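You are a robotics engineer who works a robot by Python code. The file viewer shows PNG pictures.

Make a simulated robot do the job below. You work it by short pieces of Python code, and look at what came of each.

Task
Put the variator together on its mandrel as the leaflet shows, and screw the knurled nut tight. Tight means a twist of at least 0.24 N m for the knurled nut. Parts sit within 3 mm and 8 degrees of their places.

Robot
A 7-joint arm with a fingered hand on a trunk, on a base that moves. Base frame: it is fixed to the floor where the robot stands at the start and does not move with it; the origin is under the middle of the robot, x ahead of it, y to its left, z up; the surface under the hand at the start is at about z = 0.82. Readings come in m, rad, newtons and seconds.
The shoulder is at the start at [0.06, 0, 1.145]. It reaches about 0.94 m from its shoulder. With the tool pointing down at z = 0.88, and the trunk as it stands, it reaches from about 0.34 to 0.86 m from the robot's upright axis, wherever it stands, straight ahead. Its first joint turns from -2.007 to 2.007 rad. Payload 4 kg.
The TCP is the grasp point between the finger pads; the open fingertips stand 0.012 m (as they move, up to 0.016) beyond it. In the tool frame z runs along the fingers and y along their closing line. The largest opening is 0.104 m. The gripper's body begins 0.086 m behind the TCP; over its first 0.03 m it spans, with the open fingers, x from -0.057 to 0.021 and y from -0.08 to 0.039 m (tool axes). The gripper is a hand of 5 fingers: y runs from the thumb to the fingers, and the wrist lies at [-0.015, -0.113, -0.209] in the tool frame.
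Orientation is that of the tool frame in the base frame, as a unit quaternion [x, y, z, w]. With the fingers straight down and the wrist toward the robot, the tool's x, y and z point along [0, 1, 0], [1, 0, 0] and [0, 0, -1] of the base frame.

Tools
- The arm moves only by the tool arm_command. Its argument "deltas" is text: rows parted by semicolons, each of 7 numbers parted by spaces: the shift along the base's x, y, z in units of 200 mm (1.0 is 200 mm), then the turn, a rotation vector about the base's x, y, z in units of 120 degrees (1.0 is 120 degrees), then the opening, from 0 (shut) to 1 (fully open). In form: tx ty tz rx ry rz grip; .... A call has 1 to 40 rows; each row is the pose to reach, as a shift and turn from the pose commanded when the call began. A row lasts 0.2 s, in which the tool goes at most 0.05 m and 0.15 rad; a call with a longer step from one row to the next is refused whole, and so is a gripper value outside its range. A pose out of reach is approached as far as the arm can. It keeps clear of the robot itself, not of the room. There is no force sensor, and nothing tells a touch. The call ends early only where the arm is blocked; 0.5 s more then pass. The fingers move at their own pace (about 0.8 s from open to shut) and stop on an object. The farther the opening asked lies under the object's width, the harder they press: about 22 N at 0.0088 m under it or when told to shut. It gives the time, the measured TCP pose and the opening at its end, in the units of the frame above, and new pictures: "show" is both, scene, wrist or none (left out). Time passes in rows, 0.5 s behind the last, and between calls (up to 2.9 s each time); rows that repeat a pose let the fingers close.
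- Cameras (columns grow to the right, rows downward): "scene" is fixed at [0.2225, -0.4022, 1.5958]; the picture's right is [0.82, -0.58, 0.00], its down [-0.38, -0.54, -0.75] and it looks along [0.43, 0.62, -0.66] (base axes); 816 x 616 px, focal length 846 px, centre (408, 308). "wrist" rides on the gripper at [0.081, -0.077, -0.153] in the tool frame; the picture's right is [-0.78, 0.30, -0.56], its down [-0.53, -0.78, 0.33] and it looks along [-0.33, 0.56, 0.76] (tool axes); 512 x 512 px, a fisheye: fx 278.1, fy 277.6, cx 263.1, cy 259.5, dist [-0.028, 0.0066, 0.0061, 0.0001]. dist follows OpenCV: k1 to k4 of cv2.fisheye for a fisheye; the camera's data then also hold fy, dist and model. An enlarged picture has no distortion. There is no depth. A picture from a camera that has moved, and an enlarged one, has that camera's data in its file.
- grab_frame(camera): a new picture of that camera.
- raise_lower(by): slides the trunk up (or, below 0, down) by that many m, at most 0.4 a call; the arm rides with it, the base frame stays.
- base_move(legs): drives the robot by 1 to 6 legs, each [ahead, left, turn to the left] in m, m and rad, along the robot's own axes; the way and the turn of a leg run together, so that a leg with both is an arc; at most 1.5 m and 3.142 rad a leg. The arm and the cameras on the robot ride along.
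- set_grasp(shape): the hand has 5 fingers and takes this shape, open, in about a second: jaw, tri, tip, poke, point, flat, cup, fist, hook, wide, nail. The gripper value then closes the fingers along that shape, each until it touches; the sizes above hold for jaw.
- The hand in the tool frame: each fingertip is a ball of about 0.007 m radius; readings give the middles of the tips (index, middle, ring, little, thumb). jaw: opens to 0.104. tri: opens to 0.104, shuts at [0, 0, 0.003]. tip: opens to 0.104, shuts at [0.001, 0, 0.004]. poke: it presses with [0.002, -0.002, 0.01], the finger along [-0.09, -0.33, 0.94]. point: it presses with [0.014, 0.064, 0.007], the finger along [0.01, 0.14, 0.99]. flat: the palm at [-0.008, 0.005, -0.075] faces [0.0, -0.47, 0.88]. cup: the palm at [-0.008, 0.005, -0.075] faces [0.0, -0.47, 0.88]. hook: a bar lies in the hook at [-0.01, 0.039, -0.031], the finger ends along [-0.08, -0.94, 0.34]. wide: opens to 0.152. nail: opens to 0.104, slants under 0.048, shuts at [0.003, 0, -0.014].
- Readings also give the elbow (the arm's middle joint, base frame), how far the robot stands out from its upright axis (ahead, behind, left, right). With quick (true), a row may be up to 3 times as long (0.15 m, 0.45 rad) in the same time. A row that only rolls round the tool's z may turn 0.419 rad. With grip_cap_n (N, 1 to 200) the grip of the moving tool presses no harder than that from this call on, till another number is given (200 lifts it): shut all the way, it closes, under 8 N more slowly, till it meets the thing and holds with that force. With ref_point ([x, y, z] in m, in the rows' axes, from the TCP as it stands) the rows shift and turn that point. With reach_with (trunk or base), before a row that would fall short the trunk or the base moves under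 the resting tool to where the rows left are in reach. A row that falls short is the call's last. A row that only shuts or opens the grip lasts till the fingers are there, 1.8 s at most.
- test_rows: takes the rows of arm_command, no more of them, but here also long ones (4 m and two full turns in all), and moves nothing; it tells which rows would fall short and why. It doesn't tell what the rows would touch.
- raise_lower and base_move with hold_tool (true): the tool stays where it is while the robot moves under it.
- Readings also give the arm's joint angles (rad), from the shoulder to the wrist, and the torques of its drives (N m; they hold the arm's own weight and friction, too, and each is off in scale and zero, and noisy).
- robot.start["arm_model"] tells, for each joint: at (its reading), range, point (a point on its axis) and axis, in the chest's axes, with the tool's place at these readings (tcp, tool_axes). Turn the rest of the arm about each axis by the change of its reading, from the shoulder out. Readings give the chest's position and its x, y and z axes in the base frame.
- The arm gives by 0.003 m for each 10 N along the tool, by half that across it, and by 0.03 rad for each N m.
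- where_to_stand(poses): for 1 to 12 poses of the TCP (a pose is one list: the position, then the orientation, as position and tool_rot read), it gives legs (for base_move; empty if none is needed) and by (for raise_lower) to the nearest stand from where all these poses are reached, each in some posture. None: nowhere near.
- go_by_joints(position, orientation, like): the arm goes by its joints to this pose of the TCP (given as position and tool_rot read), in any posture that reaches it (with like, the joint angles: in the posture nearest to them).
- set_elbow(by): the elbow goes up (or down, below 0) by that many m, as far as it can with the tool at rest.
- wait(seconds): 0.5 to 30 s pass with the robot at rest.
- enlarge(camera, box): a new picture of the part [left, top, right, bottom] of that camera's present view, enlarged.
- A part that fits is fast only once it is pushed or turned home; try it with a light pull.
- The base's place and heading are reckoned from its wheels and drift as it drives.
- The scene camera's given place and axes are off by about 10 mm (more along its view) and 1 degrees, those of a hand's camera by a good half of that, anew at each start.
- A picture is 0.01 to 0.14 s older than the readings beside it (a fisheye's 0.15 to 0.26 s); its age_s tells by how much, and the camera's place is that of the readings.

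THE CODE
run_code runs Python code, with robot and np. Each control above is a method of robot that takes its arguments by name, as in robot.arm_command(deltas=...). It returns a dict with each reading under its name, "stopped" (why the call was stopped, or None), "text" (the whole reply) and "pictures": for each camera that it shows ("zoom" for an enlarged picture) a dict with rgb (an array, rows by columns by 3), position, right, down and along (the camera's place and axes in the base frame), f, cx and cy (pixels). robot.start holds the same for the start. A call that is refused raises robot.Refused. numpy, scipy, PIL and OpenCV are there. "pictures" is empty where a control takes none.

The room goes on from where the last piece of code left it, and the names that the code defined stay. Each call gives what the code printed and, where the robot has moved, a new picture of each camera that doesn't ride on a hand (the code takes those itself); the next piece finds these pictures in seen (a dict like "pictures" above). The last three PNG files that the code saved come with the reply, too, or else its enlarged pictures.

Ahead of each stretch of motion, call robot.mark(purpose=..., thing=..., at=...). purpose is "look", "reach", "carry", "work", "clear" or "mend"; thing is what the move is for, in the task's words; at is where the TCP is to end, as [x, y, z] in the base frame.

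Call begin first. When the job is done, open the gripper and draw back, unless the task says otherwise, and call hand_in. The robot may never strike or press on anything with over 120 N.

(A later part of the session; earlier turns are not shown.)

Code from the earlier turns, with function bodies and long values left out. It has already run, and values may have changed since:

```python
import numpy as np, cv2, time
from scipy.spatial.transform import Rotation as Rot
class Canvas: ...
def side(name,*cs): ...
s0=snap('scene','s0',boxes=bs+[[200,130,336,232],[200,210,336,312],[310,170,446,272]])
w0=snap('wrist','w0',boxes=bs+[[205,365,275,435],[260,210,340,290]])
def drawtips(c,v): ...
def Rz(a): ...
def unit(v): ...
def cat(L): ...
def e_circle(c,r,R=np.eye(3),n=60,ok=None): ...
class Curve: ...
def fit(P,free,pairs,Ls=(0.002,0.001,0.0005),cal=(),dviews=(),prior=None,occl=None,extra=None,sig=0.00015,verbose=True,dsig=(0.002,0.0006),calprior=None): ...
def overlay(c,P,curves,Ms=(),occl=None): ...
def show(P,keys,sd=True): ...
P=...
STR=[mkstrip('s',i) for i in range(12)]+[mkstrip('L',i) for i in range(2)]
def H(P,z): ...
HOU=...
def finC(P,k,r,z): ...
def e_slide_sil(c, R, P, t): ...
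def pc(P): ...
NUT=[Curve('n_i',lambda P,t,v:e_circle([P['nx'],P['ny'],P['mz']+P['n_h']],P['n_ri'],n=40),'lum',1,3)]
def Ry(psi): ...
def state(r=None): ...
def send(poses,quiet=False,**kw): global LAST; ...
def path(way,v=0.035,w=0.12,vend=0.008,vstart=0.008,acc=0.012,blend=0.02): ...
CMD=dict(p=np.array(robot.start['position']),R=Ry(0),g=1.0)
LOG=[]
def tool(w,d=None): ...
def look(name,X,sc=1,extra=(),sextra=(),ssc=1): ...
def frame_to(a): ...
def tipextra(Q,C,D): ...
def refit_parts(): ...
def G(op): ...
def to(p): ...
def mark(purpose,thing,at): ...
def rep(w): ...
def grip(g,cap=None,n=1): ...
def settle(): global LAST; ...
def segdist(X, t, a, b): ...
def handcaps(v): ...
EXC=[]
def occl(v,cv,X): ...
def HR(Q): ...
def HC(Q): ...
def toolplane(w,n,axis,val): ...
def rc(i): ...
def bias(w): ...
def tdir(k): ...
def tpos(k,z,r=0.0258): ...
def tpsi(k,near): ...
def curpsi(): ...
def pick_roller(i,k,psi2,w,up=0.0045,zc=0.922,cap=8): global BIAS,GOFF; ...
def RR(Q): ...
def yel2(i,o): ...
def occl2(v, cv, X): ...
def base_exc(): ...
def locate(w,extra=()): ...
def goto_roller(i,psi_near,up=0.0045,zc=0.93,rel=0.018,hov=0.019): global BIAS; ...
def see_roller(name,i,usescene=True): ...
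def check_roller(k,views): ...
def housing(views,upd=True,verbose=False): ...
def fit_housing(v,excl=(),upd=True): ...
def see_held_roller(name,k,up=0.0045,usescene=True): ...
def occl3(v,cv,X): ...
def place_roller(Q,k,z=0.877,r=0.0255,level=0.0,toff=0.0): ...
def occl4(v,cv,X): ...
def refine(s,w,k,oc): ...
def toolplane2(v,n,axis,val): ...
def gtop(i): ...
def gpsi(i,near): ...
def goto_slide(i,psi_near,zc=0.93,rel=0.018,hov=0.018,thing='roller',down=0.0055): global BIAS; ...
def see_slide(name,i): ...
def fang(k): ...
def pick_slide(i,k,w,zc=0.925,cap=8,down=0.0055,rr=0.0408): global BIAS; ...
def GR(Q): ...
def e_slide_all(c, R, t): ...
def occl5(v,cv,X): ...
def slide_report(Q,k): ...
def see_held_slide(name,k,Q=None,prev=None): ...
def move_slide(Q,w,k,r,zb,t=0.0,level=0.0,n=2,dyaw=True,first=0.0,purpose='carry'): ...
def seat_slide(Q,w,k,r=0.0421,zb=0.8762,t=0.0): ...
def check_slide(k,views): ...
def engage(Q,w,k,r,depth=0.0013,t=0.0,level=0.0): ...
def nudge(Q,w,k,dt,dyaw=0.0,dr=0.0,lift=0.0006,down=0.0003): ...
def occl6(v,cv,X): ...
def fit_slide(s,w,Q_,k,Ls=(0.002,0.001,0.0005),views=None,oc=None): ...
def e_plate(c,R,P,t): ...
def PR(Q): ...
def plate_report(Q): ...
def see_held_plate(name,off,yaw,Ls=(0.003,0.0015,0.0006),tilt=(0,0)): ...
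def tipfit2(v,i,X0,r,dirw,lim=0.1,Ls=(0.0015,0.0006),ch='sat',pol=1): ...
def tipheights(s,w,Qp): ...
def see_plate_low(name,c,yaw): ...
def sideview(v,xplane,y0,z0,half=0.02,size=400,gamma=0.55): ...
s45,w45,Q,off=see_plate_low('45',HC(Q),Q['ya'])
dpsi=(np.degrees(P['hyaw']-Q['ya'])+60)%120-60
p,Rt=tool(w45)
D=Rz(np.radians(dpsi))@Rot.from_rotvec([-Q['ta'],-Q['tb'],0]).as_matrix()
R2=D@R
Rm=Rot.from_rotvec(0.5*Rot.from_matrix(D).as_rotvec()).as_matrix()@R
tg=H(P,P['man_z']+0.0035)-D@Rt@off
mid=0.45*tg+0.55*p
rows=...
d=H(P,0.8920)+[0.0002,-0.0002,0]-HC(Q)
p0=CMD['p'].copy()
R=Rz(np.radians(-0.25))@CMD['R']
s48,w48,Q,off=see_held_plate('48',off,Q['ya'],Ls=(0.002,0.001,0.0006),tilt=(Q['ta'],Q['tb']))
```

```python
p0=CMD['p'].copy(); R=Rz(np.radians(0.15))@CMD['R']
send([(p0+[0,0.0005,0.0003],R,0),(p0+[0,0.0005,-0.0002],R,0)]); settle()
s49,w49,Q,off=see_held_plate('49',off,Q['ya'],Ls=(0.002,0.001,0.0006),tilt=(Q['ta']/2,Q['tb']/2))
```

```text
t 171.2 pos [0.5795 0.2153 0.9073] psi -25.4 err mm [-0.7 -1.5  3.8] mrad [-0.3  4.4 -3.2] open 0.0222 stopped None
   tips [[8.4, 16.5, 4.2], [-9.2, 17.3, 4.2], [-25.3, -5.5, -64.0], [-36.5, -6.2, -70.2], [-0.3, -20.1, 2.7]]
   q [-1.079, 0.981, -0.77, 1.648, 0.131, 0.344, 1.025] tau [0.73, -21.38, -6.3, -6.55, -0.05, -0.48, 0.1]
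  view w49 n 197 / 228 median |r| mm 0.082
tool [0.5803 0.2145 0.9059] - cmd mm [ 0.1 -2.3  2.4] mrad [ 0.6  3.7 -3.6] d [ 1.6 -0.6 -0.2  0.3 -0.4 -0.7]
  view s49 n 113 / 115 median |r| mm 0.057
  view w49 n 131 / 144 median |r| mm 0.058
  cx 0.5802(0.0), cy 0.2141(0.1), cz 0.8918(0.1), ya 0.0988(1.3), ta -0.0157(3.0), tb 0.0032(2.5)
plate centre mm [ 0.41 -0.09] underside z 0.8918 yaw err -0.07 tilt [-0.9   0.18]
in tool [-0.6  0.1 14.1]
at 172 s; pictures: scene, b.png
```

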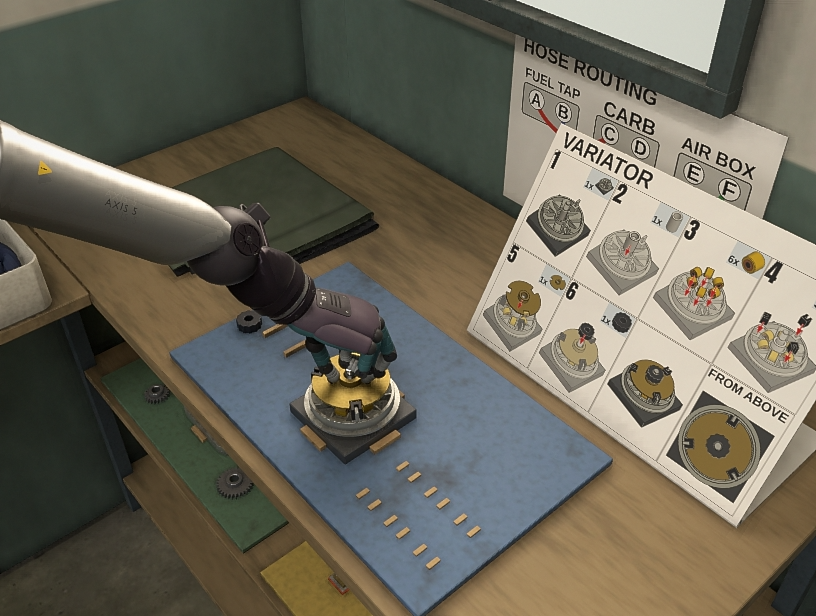

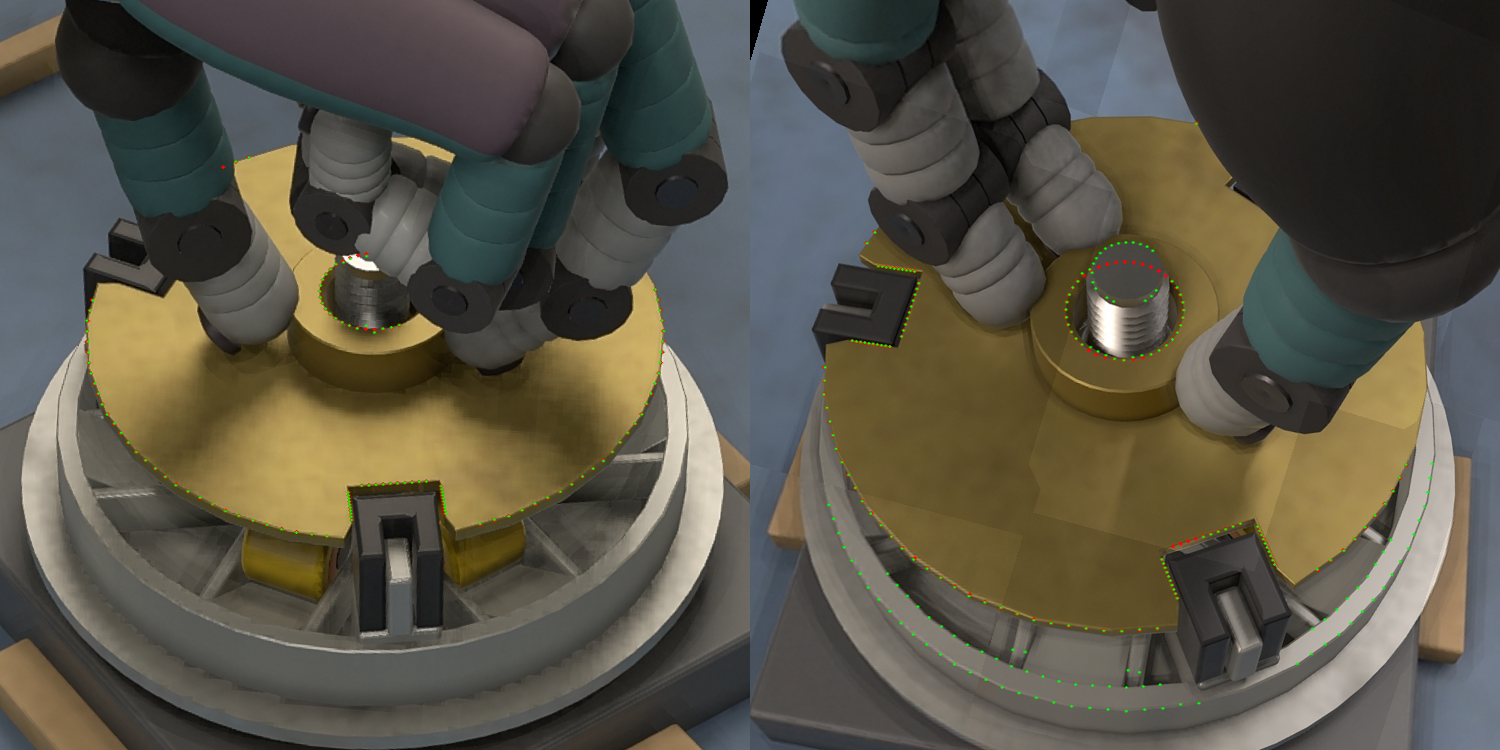

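```python
d=H(P,0.8842)-HC(Q); d[:2]*=0.5; p0=CMD['p'].copy(); R=CMD['R'].copy()
send([(p0+d*[1,1,f],R,0) for f in (0.3,0.7,1.0)]); settle()
s50,w50,Q,off=see_held_plate('50',off,Q['ya'],Ls=(0.002,0.001,0.0006))
```

```text
t 172.5 pos [0.5779 0.2163 0.8989] psi -25.4 err mm [-2.1 -0.6  3. ] mrad [ 0.8  2.7 -3.2] open 0.0222 stopped None
   tips [[8.4, 16.5, 4.2], [-9.2, 17.3, 4.2], [-25.3, -5.5, -64.0], [-36.5, -6.2, -70.2], [-0.3, -20.1, 2.7]]
   q [-1.077, 0.997, -0.764, 1.648, 0.136, 0.332, 1.03] tau [0.24, -21.39, -6.02, -5.99, -0.03, -0.57, 0.11]
  view w50 n 164 / 218 median |r| mm 0.091
tool [0.5795 0.2145 0.8987] - cmd mm [-0.5 -2.4  2.8] mrad [ 1.7  1.8 -3.2] d [ 2.  -1.   0.1  0.3 -0.4  0.1]
  view s50 n 99 / 111 median |r| mm 0.063
  view w50 n 107 / 144 median |r| mm 0.053
  cx 0.5797(0.0), cy 0.2143(0.1), cz 0.8848(0.1), ya 0.0965(1.6), ta -0.0049(3.7), tb -0.0011(2.7)
plate centre mm [-0.16  0.07] underside z 0.8848 yaw err -0.20 tilt [-0.28 -0.06]
in tool [-0.4  0.1 13.9]
at 173 s; pictures: scene, b.png
```

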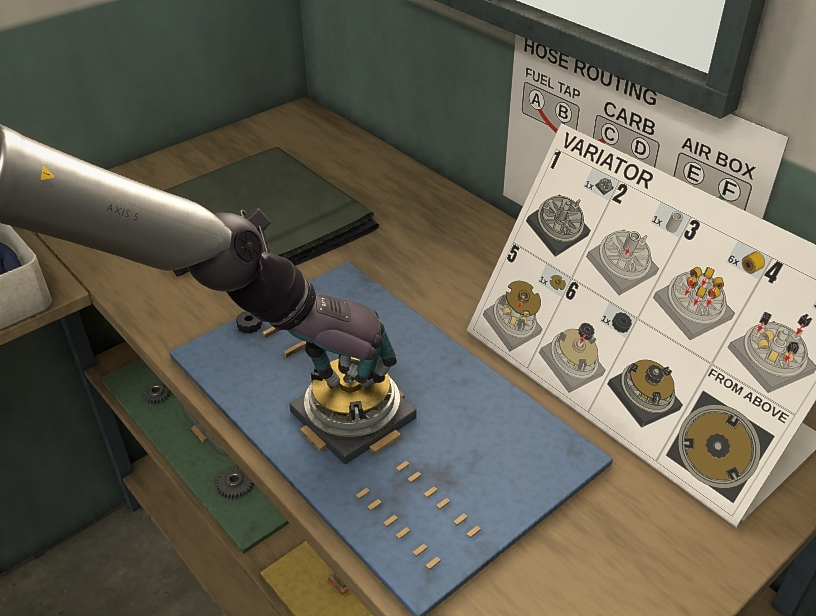

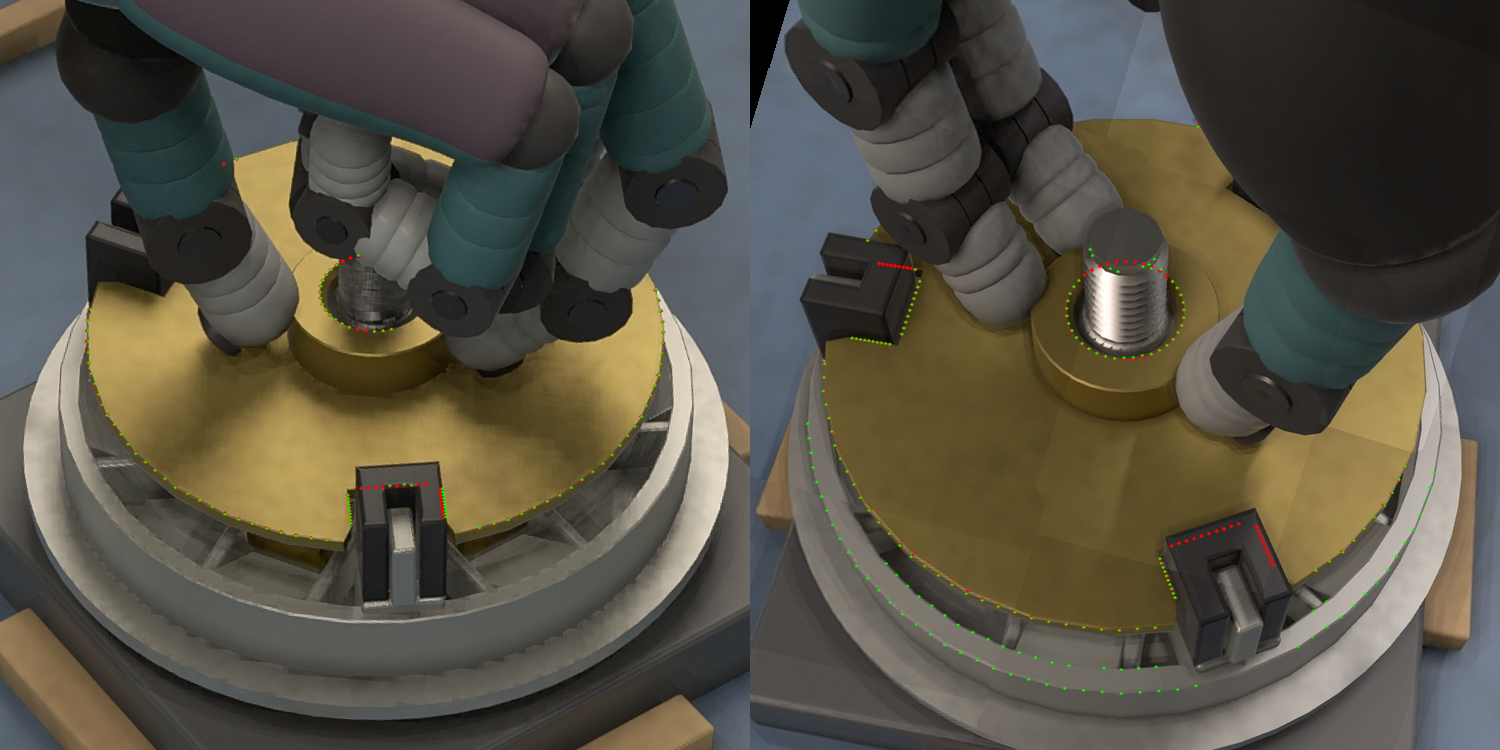

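```python
for c,r in LOG[::6]: print(round(np.degrees(np.arctan2(c['R'][1,1],c['R'][0,1]))),np.round(r['position'],2),r['elbow'],end=' | ')
print()
mark('clear','plate',H(P,0.94)); grip(G(0.033))
nt=np.array([P['nx'],P['ny'],P['mz']+P['n_h']]); mark('reach','knurled nut',nt)
BIAS=np.array([-0.0003,-0.0022,0.002]); p0=CMD['p'].copy(); R=Ry(45)
rows=path([(p0+[0,0,0.012],CMD['R'],G(0.034)),(p0+[0,0,0.04],CMD['R'],G(0.042)),(to(nt+[0,0,0.06]),R,G(0.046)),(to(nt+[0,0,0.019]),R,G(0.046))],blend=0.016,vstart=0.005,acc=0.009,vend=0.005)
print([np.round(r[0],3).tolist() for r in rows]); send(rows); settle()
s51,w51=look('51',nt,extra=[list(H(P,0.87))+[1.6],[0.59,0.38,0.84,1.5],[0.59,0.405,0.84]],sextra=[H(P,0.87)])
EXC[:]=[]
Ms=fit(P,[],[(w51,c) for c in STR+NUT],Ls=(0.003,0.0015,0.0006),dviews=[w51],dsig=(0.002,0.0015),occl=occl); rep(w51)
fr=['nx','ny']; show(P,fr,False); M2=fit(P,fr,[(v,c) for v in (s51,w51) for c in NUT],Ls=(0.001,0.0005),occl=occl); show(P,fr)
side('b.png',*[overlay(drawtips(Canvas(v,nt+[0,0,0.005],0.045,700,gamma=0.7),v),P,NUT+STR,Ms+M2,occl) for v in (s51,w51)])
Canvas(s51,H(P,0.88),0.065,900).save('a.png')
```

```text
10 [0.68 0.1  0.91] [0.3254, 0.0145, 1.3706] | 26 [0.67 0.01 0.87] [0.3329, -0.1383, 1.3138] | -29 [0.71 0.23 0.87] [0.2914, 0.2454, 1.2394] | 80 [0.72 0.29 0.87] [0.4076, 0.0167, 1.1658] | 83 [0.6  0.34 0.87] [0.3993, -0.0065, 1.2417] | 72 [0.56 0.32 0.87] [0.376, -0.0203, 1.2901] | -72 [0.68 0.26 0.87] [0.3026, 0.2523, 1.1559] | -77 [0.67 0.13 0.87] [0.2966, 0.2563, 1.1785] | -87 [0.62 0.22 0.9 ] [0.2603, 0.2843, 1.1953] | -26 [0.56 0.18 0.91] [0.1765, 0.2824, 1.3146] | 67 [0.5  0.11 0.86] [0.2979, -0.2066, 1.3005] | 34 [0.56 0.25 0.89] [0.3033, 0.0605, 1.3891] | -24 [0.58 0.22 0.93] [0.1918, 0.2427, 1.3548] | 1 [0.67 0.37 0.85] [0.2697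, 0.2596, 1.2442] | -25 [0.58 0.22 0.91] [0.1954, 0.253, 1.3431] | 
t 174.4 pos [0.579  0.2145 0.8986] psi -25.4 err mm [-1.  -2.4  2.7] mrad [ 0.8  2.7 -3.2] open 0.0328 stopped None
   tips [[9.1, 23.1, 4.1], [-7.3, 23.3, 4.2], [-25.1, -5.7, -59.1], [-35.3, -6.8, -64.0], [-0.2, -24.8, 2.6]]
   q [-1.075, 0.997, -0.764, 1.648, 0.136, 0.33, 1.03] tau [0.31, -21.06, -5.75, -4.9, -0.08, -0.29, 0.12]
[[0.58, 0.217, 0.905], [0.58, 0.217, 0.924], [0.578, 0.231, 0.934], [0.576, 0.252, 0.931], [0.573, 0.274, 0.927], [0.57, 0.295, 0.924], [0.568, 0.317, 0.921], [0.565, 0.338, 0.918], [0.563, 0.36, 0.915], [0.56, 0.381, 0.912], [0.557, 0.403, 0.909], [0.555, 0.424, 0.905], [0.553, 0.437, 0.89], [0.553, 0.437, 0.872], [0.553, 0.437, 0.862]]
t 177.9 pos [0.5501 0.4348 0.8652] psi 44.7 err mm [-2.9 -2.6  2.7] mrad [-6.3  0.4 -5. ] open 0.0456 stopped None
   tips [[9.2, 29.4, 3.8], [-7.9, 30.3, 3.7], [-25.0, -6.8, -56.0], [-37.2, -7.8, -62.0], [0.7, -31.4, 3.5]]
   q [-0.595, 1.026, 0.145, 1.349, -0.262, 0.134, 0.094] tau [0.14, -25.82, 1.09, -7.74, 0.17, -0.83, 0.09]
  view w51 n 40 / 40 median |r| mm 0.036
tool [0.552  0.4344 0.8654] - cmd mm [-1. -3.  3.] mrad [-4.5 -1.2 -4.7] d [-0.  -0.1 -0.   0.8 -0.8  1.1]
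  nx 0.5527, ny 0.4352
  view s51 n 40 / 40 median |r| mm 0.057
  view w51 n 40 / 40 median |r| mm 0.024
  nx 0.5528(0.1), ny 0.4352(0.1)
at 178 s; pictures: scene, b.png, a.png
```

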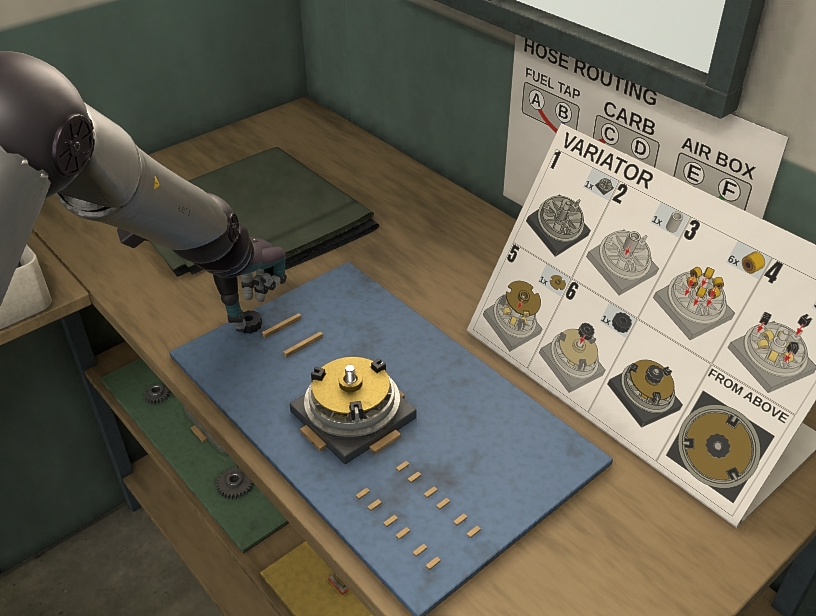

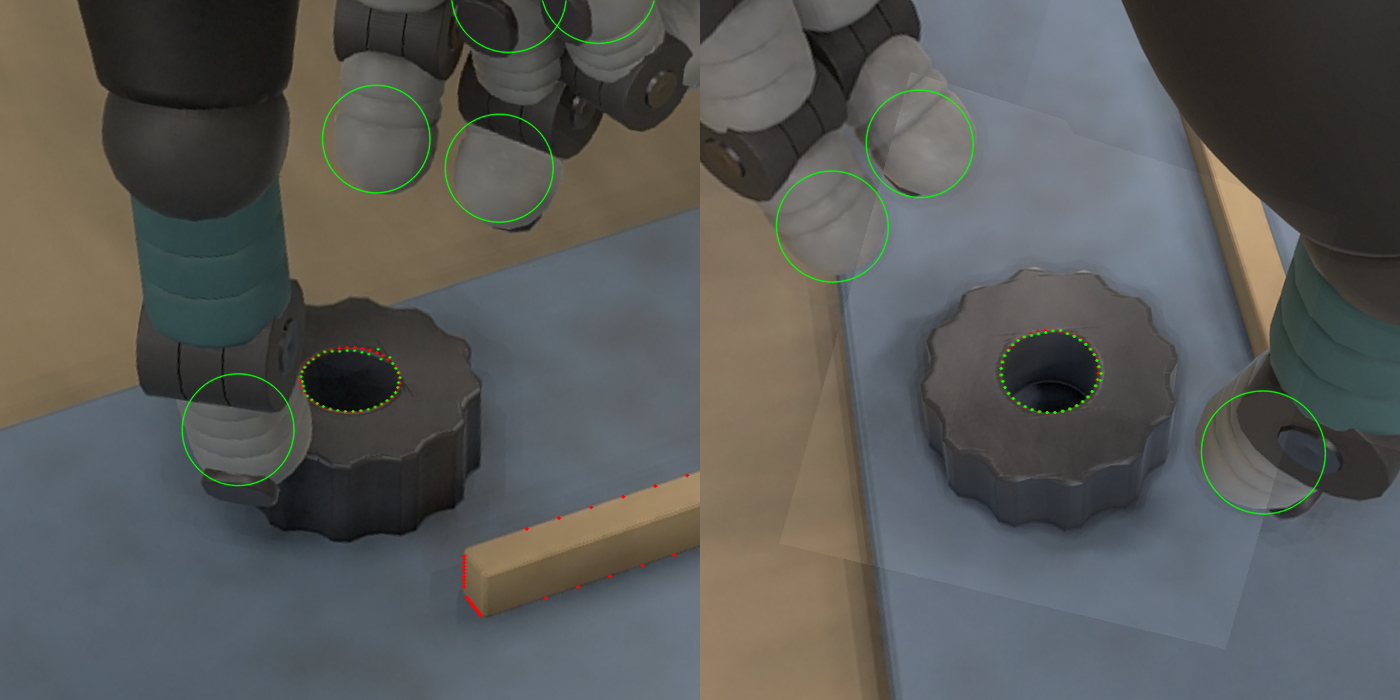

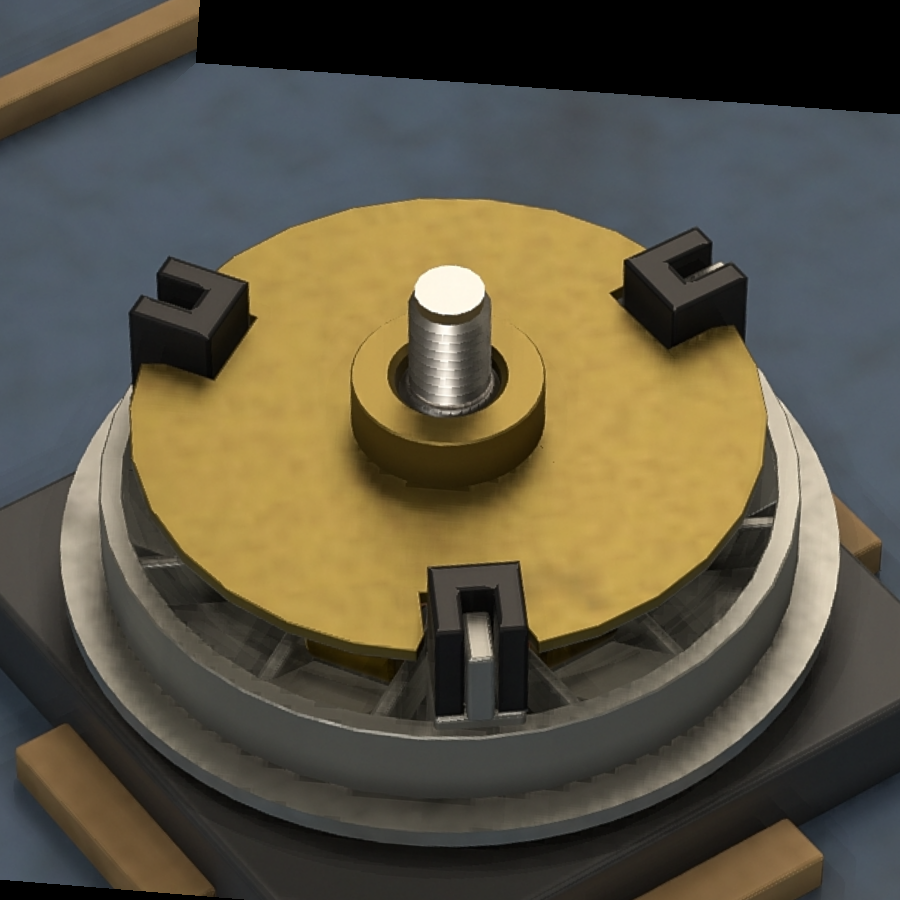

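```python
# the nut's fluted outline from the top map
c=Canvas(w51,nt,0.021,840,'top',gamma=0.6); c.save('a.png')
BIAS=np.array([-0.0008,-0.003,0.0024]); R=CMD['R'].copy(); gp=np.array([P['nx'],P['ny'],0.8452])
mark('reach','knurled nut',gp)
send(path([(to(gp),R,G(0.044))],vend=0.003,vstart=0.006,acc=0.007)+[(to(gp),R,G(0.044))],quiet=True)
grip(0.0,10); LAST=robot.wait(seconds=0.7); state()
s52,w52=look('52',nt,extra=[[0.59,0.38,0.84,1.5]])
Ms=fit(P,[],[(w52,c) for c in STR+NUT],Ls=(0.002,0.001,0.0006),dviews=[w52],dsig=(0.002,0.001),occl=occl); rep(w52)
side('b.png',*[overlay(drawtips(Canvas(v,nt,0.04,700,gamma=0.7),v),P,NUT+STR,Ms,occl) for v in (s52,w52)])
```

```text
t 180.5 pos [0.5516 0.4365 0.8433] psi 44.7 err mm [-2.  -1.7  0.5] mrad [-4.5 -0.3 -5. ] open 0.0277 stopped None
   tips [[8.5, 19.6, 3.8], [-9.6, 18.5, 4.1], [-25.0, -6.8, -56.0], [-36.2, -7.9, -61.9], [0.0, -23.9, 3.4]]
   q [-0.606, 1.072, 0.131, 1.33, -0.262, 0.105, 0.099] tau [0.43, -25.09, 0.61, -6.73, 0.16, -0.52, 0.01]
t 181.2 pos [0.5516 0.4363 0.8431] psi 44.7 err mm [-2.  -1.9  0.3] mrad [-4.5 -0.3 -5. ] open 0.0264 stopped None
   tips [[8.5, 19.6, 3.8], [-9.6, 18.5, 4.1], [-24.6, -7.5, -61.8], [-36.2, -6.6, -67.0], [1.3, -22.3, 3.1]]
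   q [-0.606, 1.073, 0.133, 1.33, -0.262, 0.106, 0.098] tau [0.26, -25.55, 1.1, -7.53, 0.14, -0.54, -0.03]
  view w52 n 40 / 40 median |r| mm 0.07
tool [0.5527 0.4358 0.8444] - cmd mm [-0.9 -2.5  1.6] mrad [-4.7  0.2 -4.1] d [ 0.  -0.1  0.   1.1 -0.5  0.9]
at 181 s; pictures: scene, a.png, b.png
```

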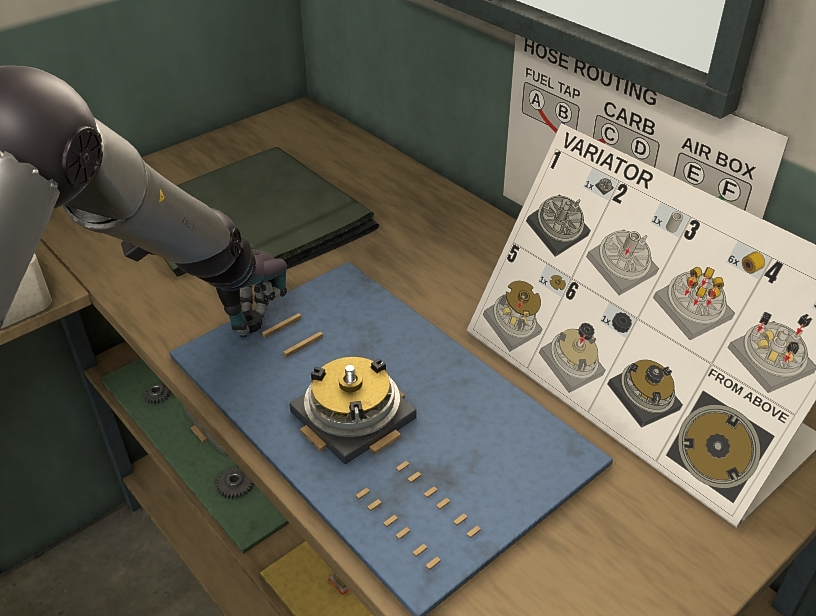

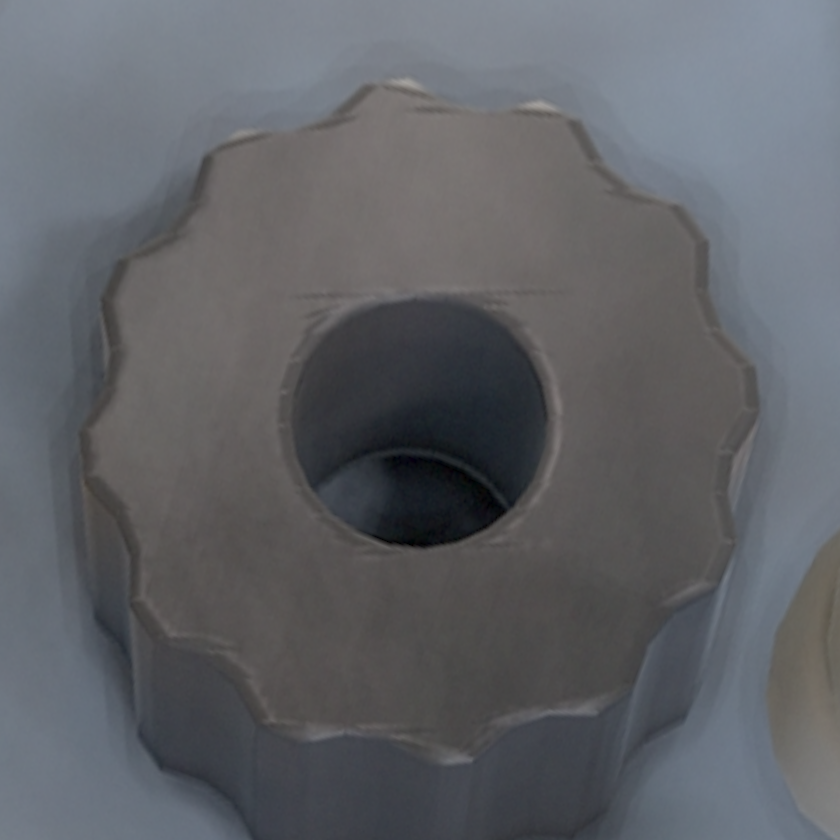

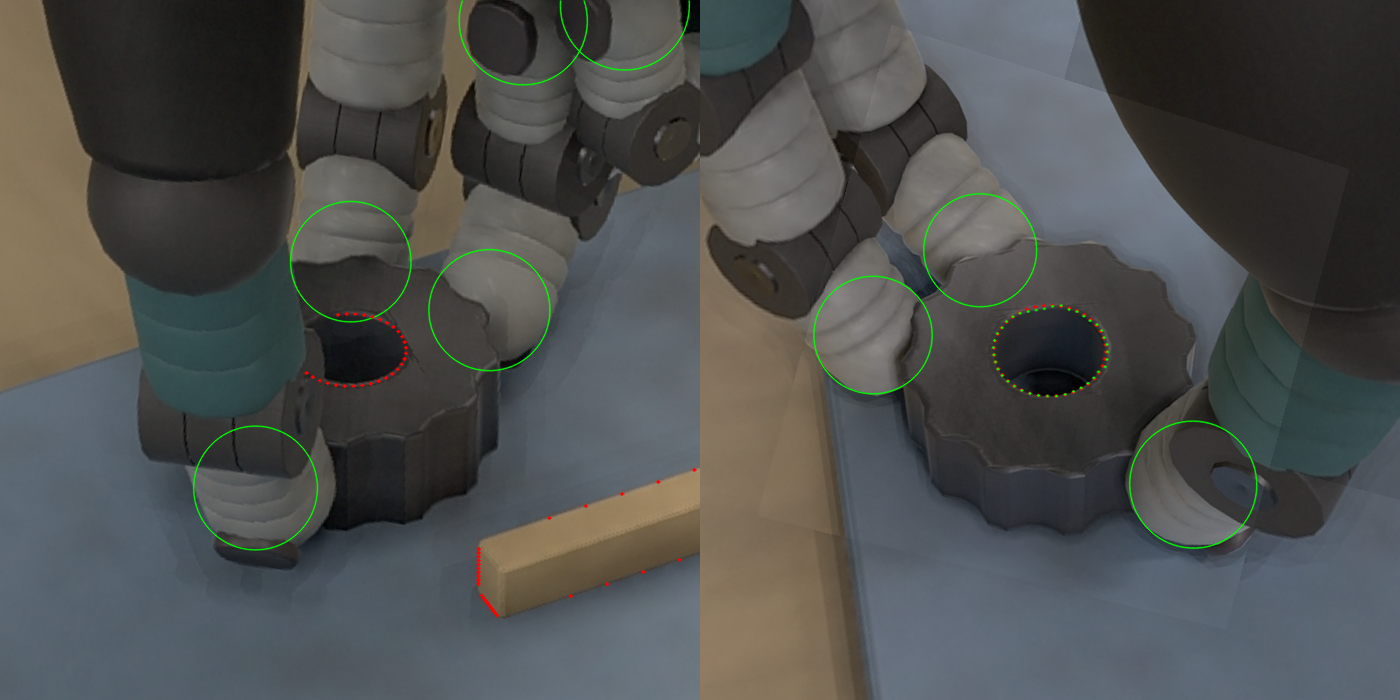

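```python
def occl_none(v,cv,X): return np.zeros(len(X),bool)
# static model of the assembly, from the clear scene view
def under_plate(v,X,zp=0.8868):
    t=v.pose()[1]; Y=t+(X-t)*((zp-t[2])/(X[:,2]-t[2]))[:,None]; return (np.linalg.norm(Y[:,:2]-H(P,0)[:2],axis=1)<0.0468)&(X[:,2]<zp-0.0005)
SL=[(finC(P,j,0.042,0.88),finC(P,j,0.042,0.888),0.0105) for j in range(3)]
def occlA(v,cv,X):
    t=v.pose()[1]; m=under_plate(v,X)
    for a,b,r in handcaps(v)+EXC+([] if cv.name.startswith('sl') else SL): m|=segdist(X,t,np.array(a),np.array(b))<r
    return m
P.update(qx=0.,qy=0.,qz=0.8848,qa=0.,qta=0.,qtb=0.)
for k in range(3): P.update({'u%dr'%k:0.0419,'u%dt'%k:0.,'u%da'%k:0.})
def slC(P,k): return H(P,0.885)+Rz(P['hyaw']+k*2*np.pi/3)@np.array([P['u%dr'%k],P['u%dt'%k],0])
ASM=HOU[:2]+[Curve('plate',lambda P,t,v:e_plate(H(P,P['qz'])+[P['qx'],P['qy'],0],Rot.from_rotvec([P['qta'],P['qtb'],0]).as_matrix()@Rz(P['hyaw']+P['qa']),P,t),'rb',-1,5)]+\
    [Curve('sl%d'%k,lambda P,t,v,k=k:e_slide_sil(slC(P,k),Rz(P['hyaw']+k*2*np.pi/3+P['u%da'%k]),P,t),'lum',1,4) for k in range(3)]
EXC[:]=[(H(P,0.89),H(P,0.905),0.008)]
fr=['hx','hy','qx','qy','qz','qa']+['u%d%s'%(k,c) for k in range(3) for c in 'rta']
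Ms=fit(P,fr,[(s51,c) for c in ASM+[HOU[4]]],Ls=(0.001,0.0005),occl=lambda v,cv,X: occl_none(v,cv,X) if cv.name=='man' else occlA(v,cv,X),prior=dict(qx=(0,0.0004),qy=(0,0.0004),qz=(0.8847,0.0002))); show(P,fr)
def nut_r(th): 
    a=(np.degrees(th))%30-15; return np.minimum(0.017,0.01545+0.00155*(a/11.7)**2)
def NR(Q): return Rot.from_rotvec([Q['ta'],Q['tb'],0]).as_matrix()@Rz(Q['ya'])
def e_nut(Q,t,v):
    R=NR(Q); c=HC(Q); th=np.radians((np.arange(12)[:,None]*30+np.array([0,6,9,12,15,18,21,24])[None]).ravel())
    f=lambda th:np.stack([nut_r(th)*np.cos(th),nut_r(th)*np.sin(th),0*th],1)
    X=f(th); T=unit(f(th+1e-3)-f(th-1e-3)); O=np.cross(T,[0,0,1.]); L=[]; tl=R.T@(t-c); rad=unit(X); u=unit(tl*[1,1,0])
    for z,sgn in ((-0.0003,1),(-P['n_h']+0.0003,-1)):
        fac=O@u; ok=((fac<-0.1)&(rad@u<-0.15)) if sgn>0 else ((fac>0.1)&(rad@u>0.15))
        L.append((c+(X+[0,0,z])@R.T,T@R.T,(O+[0,0,sgn])@R.T,ok))
    return cat(L)
HNU=[Curve('h_n',e_nut,'lum',1,3),Curve('h_ni',lambda Q,t,v:e_circle(HC(Q),P['n_ri'],NR(Q),n=40),'lum',1,2)]
Qn=dict(cx=P['nx'],cy=P['ny'],cz=P['mz']+P['n_h'],ya=np.radians(5.5),ta=0.,tb=0.); EXC[:]=[]
M=fit(Qn,list(Qn),[(v,c) for v in (s52,w52) for c in HNU],Ls=(0.001,0.0005),occl=occl); show(Qn,list(Qn))
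side('a.png',*[overlay(Canvas(v,nt,0.025,600,gamma=0.7),Qn,HNU,M,occl) for v in (s52,w52)])
p,Rt=tool(w52); offn=Rt.T@(HC(Qn)-p); print('nut top in tool',offn*1e3)
BIAS=np.array([-0.0008,-0.0025,0.0026]); R=CMD['R'].copy(); p0=CMD['p'].copy(); D=Rz(np.radians(100-curpsi())); R2=D@R
tg=H(P,P['man_z']+0.004+P['n_h'])-D@Rt@offn; mark('carry','knurled nut',tg-[0,0,0.005])
mid=0.5*(tg+p); mid[2]=tg[2]+0.004
rows=path([(p0+[0,-0.003,0.03],R,0),(to(mid),Rz(np.radians(28))@R,0),(to(tg+[0,0,0.008]),R2,0),(to(tg),R2,0)],v=0.03,blend=0.018,vend=0.004,vstart=0.005,acc=0.008)
print([np.round(r[0],3).tolist() for r in rows]); send(rows); settle()
def nut_report(Q): print('nut top mm',((HC(Q)-H(P,0))[:2]*1e3).round(2),'bottom xy',((HC(Q)-NR(Q)[:,2]*P['n_h']-H(P,0))[:2]*1e3).round(2),'top z %.4f'%Q['cz'],'bottom over tip %.2f'%((Q['cz']-P['n_h']-P['man_z'])*1e3),'gap to hub %.2f'%((Q['cz']-P['n_h']-P['qz']-P['p_hh'])*1e3),'yaw %.1f'%np.degrees(Q['ya']),'tilt',np.degrees([Q['ta'],Q['tb']]).round(1))
def see_nut(name,Q,offn=None,usescene=True,Ls=(0.002,0.001,0.0005),free=None,pr=None):
    X=np.array(LAST['position'])-[0,0,0.006]
    s,w=look(name,X,extra=[list(H(P,0.885)+Rz(fang(k))[:,0]*0.038) for k in range(3)]+[list(H(P,0.87))+[2.2]],sextra=[H(P,0.87)])
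    EXC[:]=[(X,X,0.021),(H(P,0.89),H(P,0.905),0.008)]
    M1=fit(P,[],[(w,c) for c in ASM],Ls=(0.003,0.0015,0.0006),dviews=[w],dsig=(0.003,0.002),occl=occlA); rep(w); p,Rt=tool(w); Q=dict(Q)
    if offn is not None: Q['cx'],Q['cy'],Q['cz']=p+Rt@offn
    prior=dict(cx=(None,.002),cy=(None,.002),cz=(None,.002),ya=(None,.2),ta=(None,.05),tb=(None,.05)); prior.update(pr or {})
    M2=fit(Q,free or list(Q),[(v,c) for v in ((s,w) if usescene else (w,)) for c in HNU],Ls=Ls,occl=occl,prior=prior); nut_report(Q)
    off2=Rt.T@(HC(Q)-p); print('in tool',(off2*1e3).round(1))
    side('b.png',overlay(Canvas(s,X-[0,0,0.008],0.04,700,gamma=0.7),Q,HNU,M2,occl),overlay(Canvas(w,X-[0,0,0.008],0.04,700,gamma=0.7),Q,HNU,M1+M2,occl))
    return s,w,Q,off2
Qn['ya']+=np.radians(100-45)
s53,w53,Qn,off53=see_nut('53',Qn,offn,usescene=False,pr=dict(cz=(None,0.0004)))
```

```text
view s51 n 362 / 362 median |r| mm 0.041
  hx 0.5798(0.0), hy 0.2142(0.1), qx -0.0001(0.1), qy 0.0002(0.2), qz 0.8846(0.2), qa 0.0051(2.4), u0r 0.0418(0.1), u0t -0.0002(0.1), u0a -0.0240(30.4), u1r 0.0418(0.1), u1t -0.0003(0.1), u1a -0.0071(25.7), u2r 0.0419(0.1), u2t 0.0002(0.1), u2a -0.0007(14.6)
  view s52 n 62 / 64 median |r| mm 0.216
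  view w52 n 94 / 100 median |r| mm 0.142
  cx 0.5527(0.1), cy 0.4352(0.1), cz 0.8455(0.1), ya 0.0787(11.1), ta 0.0131(10.7), tb -0.0191(9.9)
nut top in tool [-0.41099518 -0.32156932 -1.13878892]
[[0.554, 0.437, 0.852], [0.554, 0.433, 0.867], [0.556, 0.416, 0.883], [0.559, 0.39, 0.897], [0.562, 0.364, 0.91], [0.566, 0.338, 0.924], [0.569, 0.311, 0.93], [0.572, 0.283, 0.931], [0.575, 0.256, 0.932], [0.578, 0.234, 0.933], [0.58, 0.22, 0.932], [0.58, 0.217, 0.926]]
t 184.1 pos [0.5796 0.2154 0.9271] psi 100.0 err mm [-0.5 -1.5  1.5] mrad [ 2.   0.2 -0.3] open 0.0254 stopped None
   tips [[8.5, 19.6, 3.8], [-9.6, 18.5, 4.1], [-25.2, -5.4, -65.0], [-36.2, -6.0, -70.0], [0.1, -22.2, 2.5]]
   q [0.372, 1.255, 1.096, 1.281, -0.443, 0.958, -1.307] tau [-0.19, -24.43, 8.22, -5.06, 0.99, -0.12, 0.12]
  view w53 n 221 / 221 median |r| mm 0.07
tool [0.5797 0.215  0.9281] - cmd mm [-0.5 -1.9  2.5] mrad [ 3.5  1.4 -1.6] d [ 0.9  1.1  1.  -0.1 -0.8  0.8]
  view w53 n 99 / 102 median |r| mm 0.096
nut top mm [-0.02 -0.11] bottom xy [0.31 0.77] top z 0.9294 bottom over tip 4.12 gap to hub 21.09 yaw 60.6 tilt [ 3.9 -1.4]
in tool [ 0.  -1.  -1.4]
at 185 s; pictures: scene, a.png, b.png
```

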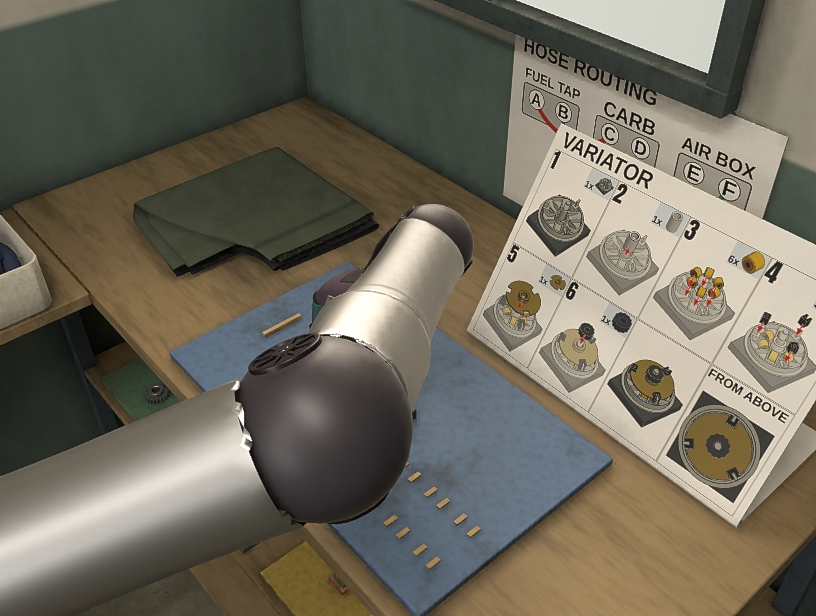

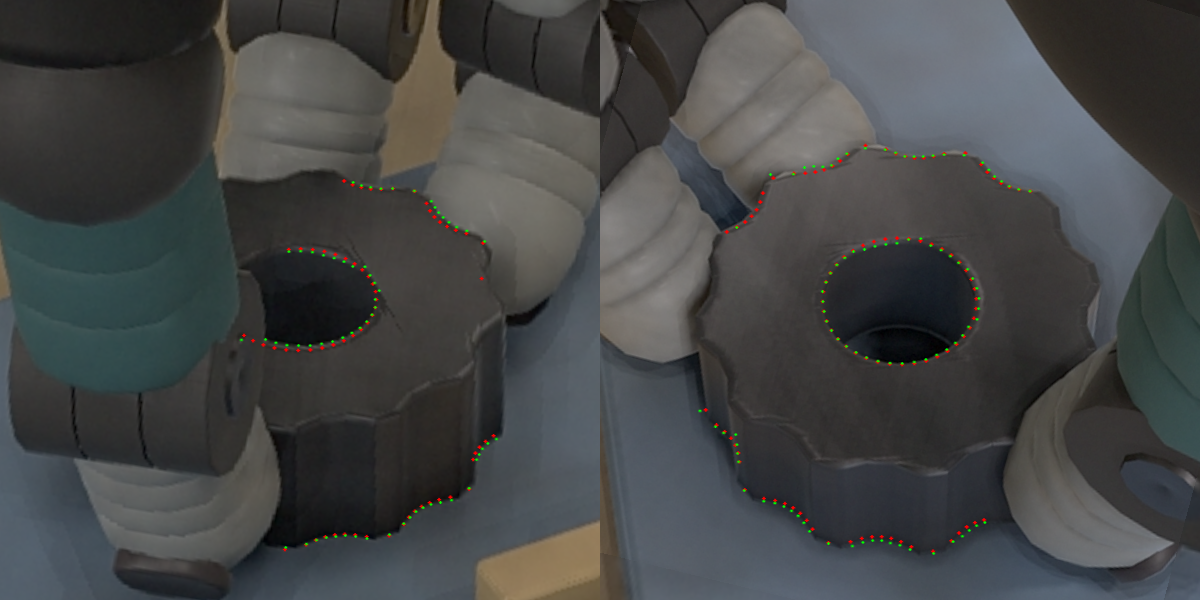

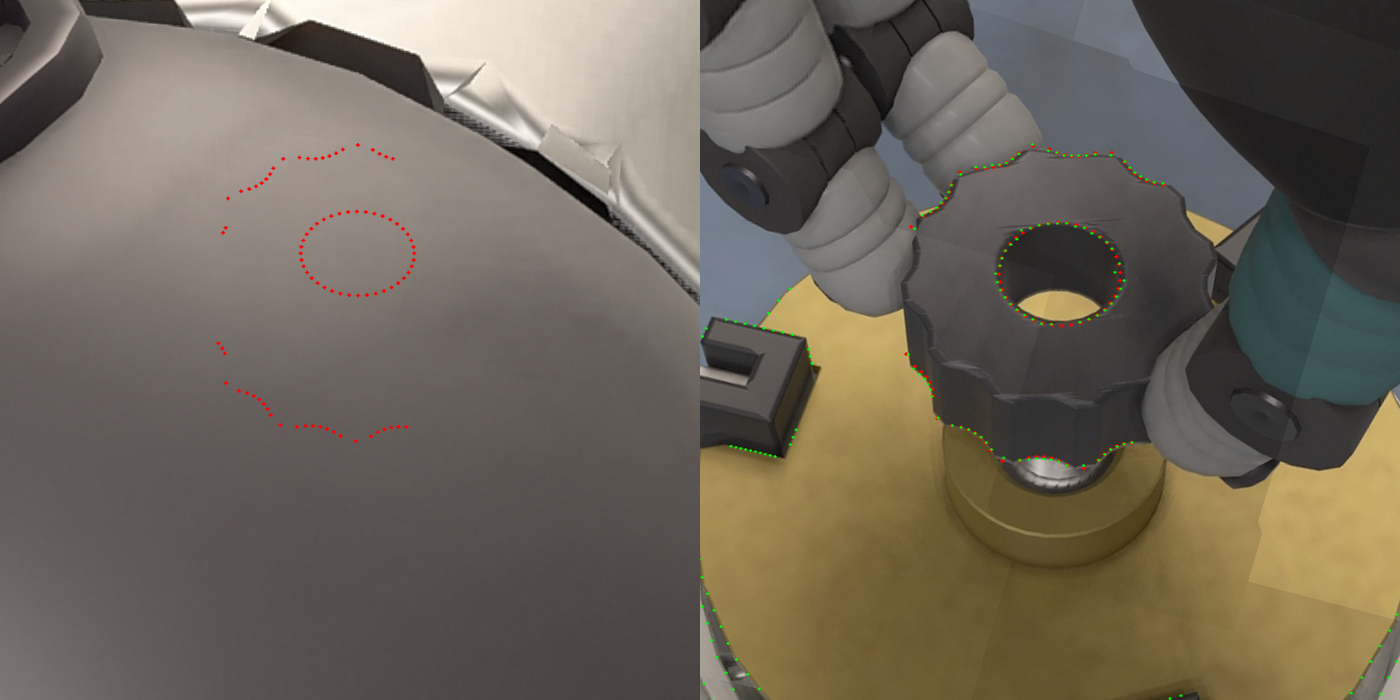

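```python
def nut_r(th,Q=None):
    Q=Q or NM; a=(np.degrees(th))%30-15; return np.minimum(Q['ro'],Q['ri']+(Q['ro']-Q['ri'])*(a/Q['aw'])**2)
NM=dict(ro=0.017,ri=0.01545,aw=11.7,zt=0.0003,zb=0.0130,hr=0.0064,hz=0.0,br=0.0062,bz=0.0125)
def e_nut(Q,t,v):
    m=Q if 'ro' in Q else NM
    R=NR(Q); c=HC(Q); th=np.radians((np.arange(12)[:,None]*30+np.array([0,6,9,12,15,18,21,24])[None]).ravel())
    f=lambda th:np.stack([nut_r(th,m)*np.cos(th),nut_r(th,m)*np.sin(th),0*th],1)
    X=f(th); T=unit(f(th+1e-3)-f(th-1e-3)); O=np.cross(T,[0,0,1.]); L=[]; tl=R.T@(t-c); rad=unit(X); u=unit(tl*[1,1,0])
    for z,sgn in ((-m['zt'],1),(-m['zb'],-1)):
        fac=O@u; ok=((fac<-0.1)&(rad@u<-0.15)) if sgn>0 else ((fac>0.1)&(rad@u>0.15))
        L.append((c+(X+[0,0,z])@R.T,T@R.T,(O+[0,0,sgn])@R.T,ok))
    return cat(L)
def e_nhole(Q,t,v):
    m=Q if 'ro' in Q else NM; return e_circle(HC(Q)-NR(Q)[:,2]*m['hz'],m['hr'],NR(Q),n=40)
HNU=[Curve('h_n',e_nut,'lum',1,3),Curve('h_ni',e_nhole,'lum',1,2)]
Q0=dict(cx=P['nx'],cy=P['ny'],cz=P['mz']+P['n_h'],ya=np.radians(4.8),ta=0.,tb=0.,**NM); EXC[:]=[]
fr=['cx','cy','ya','ro','ri','aw','zt','zb','hr','hz']
M=fit(Q0,fr,[(v,c) for v in (s0,w0,s51,w51,s52,w52) for c in HNU],Ls=(0.0008,0.0005),occl=occl); show(Q0,fr)
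NM={k:Q0[k] for k in NM}
side('a.png',*[overlay(Canvas(v,nt,0.025,500,gamma=0.7),Q0,HNU,M,occl) for v in (s0,w51,w52)])
for v,Qs in ((w51,Q0),(w52,Q0),(w53,Qn)):
    Qt={k:Qs[k] for k in ('cx','cy','cz','ya','ta','tb')}
    M=fit(Qt,list(Qt),[(v,c) for c in HNU],Ls=(0.0008,0.0005),occl=occl,prior=dict(cz=(None,0.0005))); show(Qt,list(Qt)); p,Rt=tool(v)
    print(v.name,'axis in tool deg',np.degrees(Rt.T@NR(Qt)[:,2])[:2].round(1),'top in tool',(Rt.T@(HC(Qt)-p)*1e3).round(2))
nut_report(Qt)
```

```text
view s0 n 118 / 118 median |r| mm 0.039
  view w0 n 116 / 118 median |r| mm 0.092
  view s51 n 101 / 101 median |r| mm 0.048
  view w51 n 119 / 120 median |r| mm 0.052
  view s52 n 63 / 64 median |r| mm 0.234
  view w52 n 92 / 97 median |r| mm 0.071
  cx 0.5528(0.0), cy 0.4353(0.0), ya 0.0949(3.9), ro 0.0170(0.1), ri 0.0158(0.1), aw 10.8440(444.1), zt 0.0004(0.1), zb 0.0129(0.1), hr 0.0064(0.0), hz 0.0001(0.1)
  view w51 n 120 / 120 median |r| mm 0.043
  cx 0.5527(0.2), cy 0.4352(0.1), cz 0.8455(0.3), ya 0.0989(8.9), ta 0.0018(11.3), tb -0.0034(9.6)
w51 axis in tool deg [-0.2 -0.3] top in tool [ 0.15  1.11 19.88]
  view w52 n 96 / 99 median |r| mm 0.058
  cx 0.5530(0.2), cy 0.4352(0.1), cz 0.8452(0.4), ya 0.0722(12.5), ta 0.0021(14.8), tb -0.0007(10.4)
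w52 axis in tool deg [-0.2 -0.3] top in tool [-0.59 -0.13 -0.86]
  view w53 n 99 / 102 median |r| mm 0.123
  cx 0.5801(0.2), cy 0.2145(0.2), cz 0.9288(0.4), ya 1.0450(13.8), ta 0.0439(17.6), tb -0.0264(13.6)
w53 axis in tool deg [ 2. -2.] top in tool [-0.36 -0.58 -0.78]
nut top mm [0.32 0.34] bottom xy [0.66 0.91] top z 0.9288 bottom over tip 3.52 gap to hub 20.49 yaw 59.9 tilt [ 2.5 -1.5]
at 185 s; pictures: a.png
```

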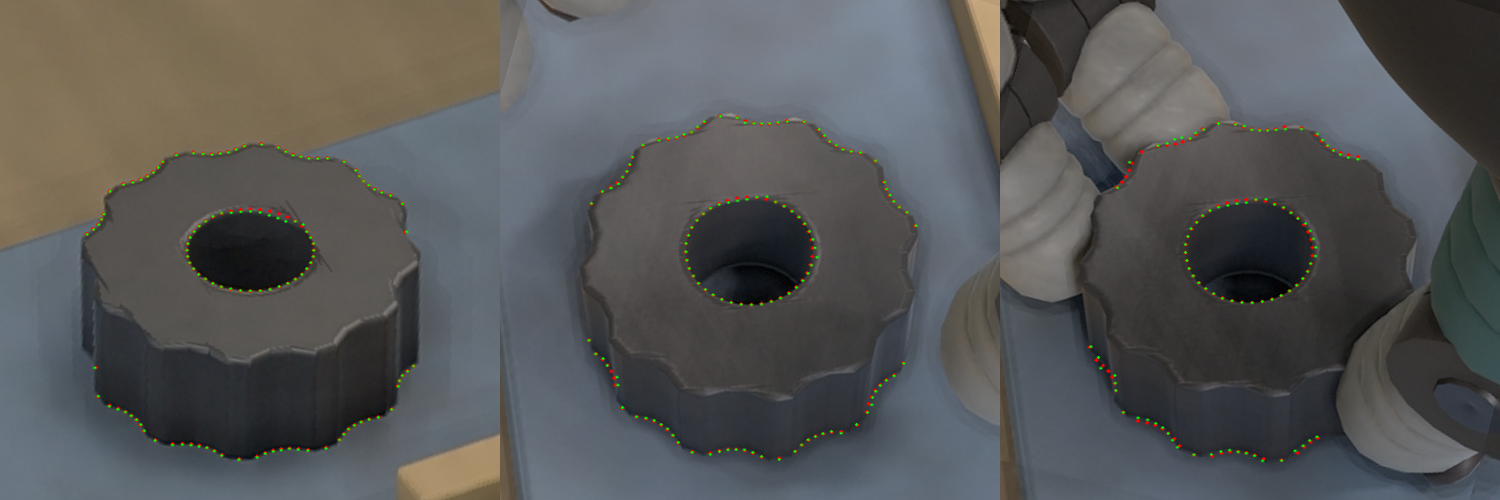

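```python
Qn=dict(Qt); p,Rt=tool(w53); bot=HC(Qn)-NR(Qn)[:,2]*P['n_h']
D=Rot.from_rotvec([-0.85*Qn['ta'],-0.85*Qn['tb'],0]).as_matrix()
goal=H(P,P['man_z']-0.0025); d=goal+D@(p-bot)-p; print(d*1e3); p0=CMD['p'].copy(); R=D@CMD['R']
mark('carry','knurled nut',p+d)
send([(p0+d*[1,1,f],R,0) for f in (0.15,0.45,0.75,1.0)]); settle()
offn=Rt.T@(HC(Qn)-p); Qn.update(ta=0.,tb=0.)
s54,w54,Qn,off54=see_nut('54',Qn,offn,usescene=False,pr=dict(cz=(None,0.0005)))
```

```text
[-0.38528975 -0.45197064 -6.02628815]
t 185.9 pos [0.5785 0.2146 0.9217] psi 99.9 err mm [-1.3 -1.9  2.1] mrad [-2.6 -1.9 -2.2] open 0.0255 stopped None
   tips [[8.5, 19.6, 3.8], [-9.9, 18.7, 4.1], [-24.5, -3.8, -65.4], [-37.1, -4.7, -69.8], [0.1, -22.2, 2.5]]
   q [0.342, 1.25, 1.068, 1.26, -0.45, 0.981, -1.283] tau [1.52, -23.69, 7.15, -3.79, 0.69, 0.17, 0.12]
  view w54 n 212 / 215 median |r| mm 0.069
tool [0.579  0.2138 0.9222] - cmd mm [-0.8 -2.7  2.6] mrad [-0.5 -2.4 -2.6] d [ 1.2  0.5  0.   0.5 -0.8  0.4]
  view w54 n 98 / 99 median |r| mm 0.075
nut top mm [-0.14  0.03] bottom xy [-0.05 -0.04] top z 0.9225 bottom over tip -2.85 gap to hub 14.13 yaw 59.9 tilt [-0.3 -0.4]
in tool [-0.8  0.3 -0.4]
at 186 s; pictures: scene, b.png
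```

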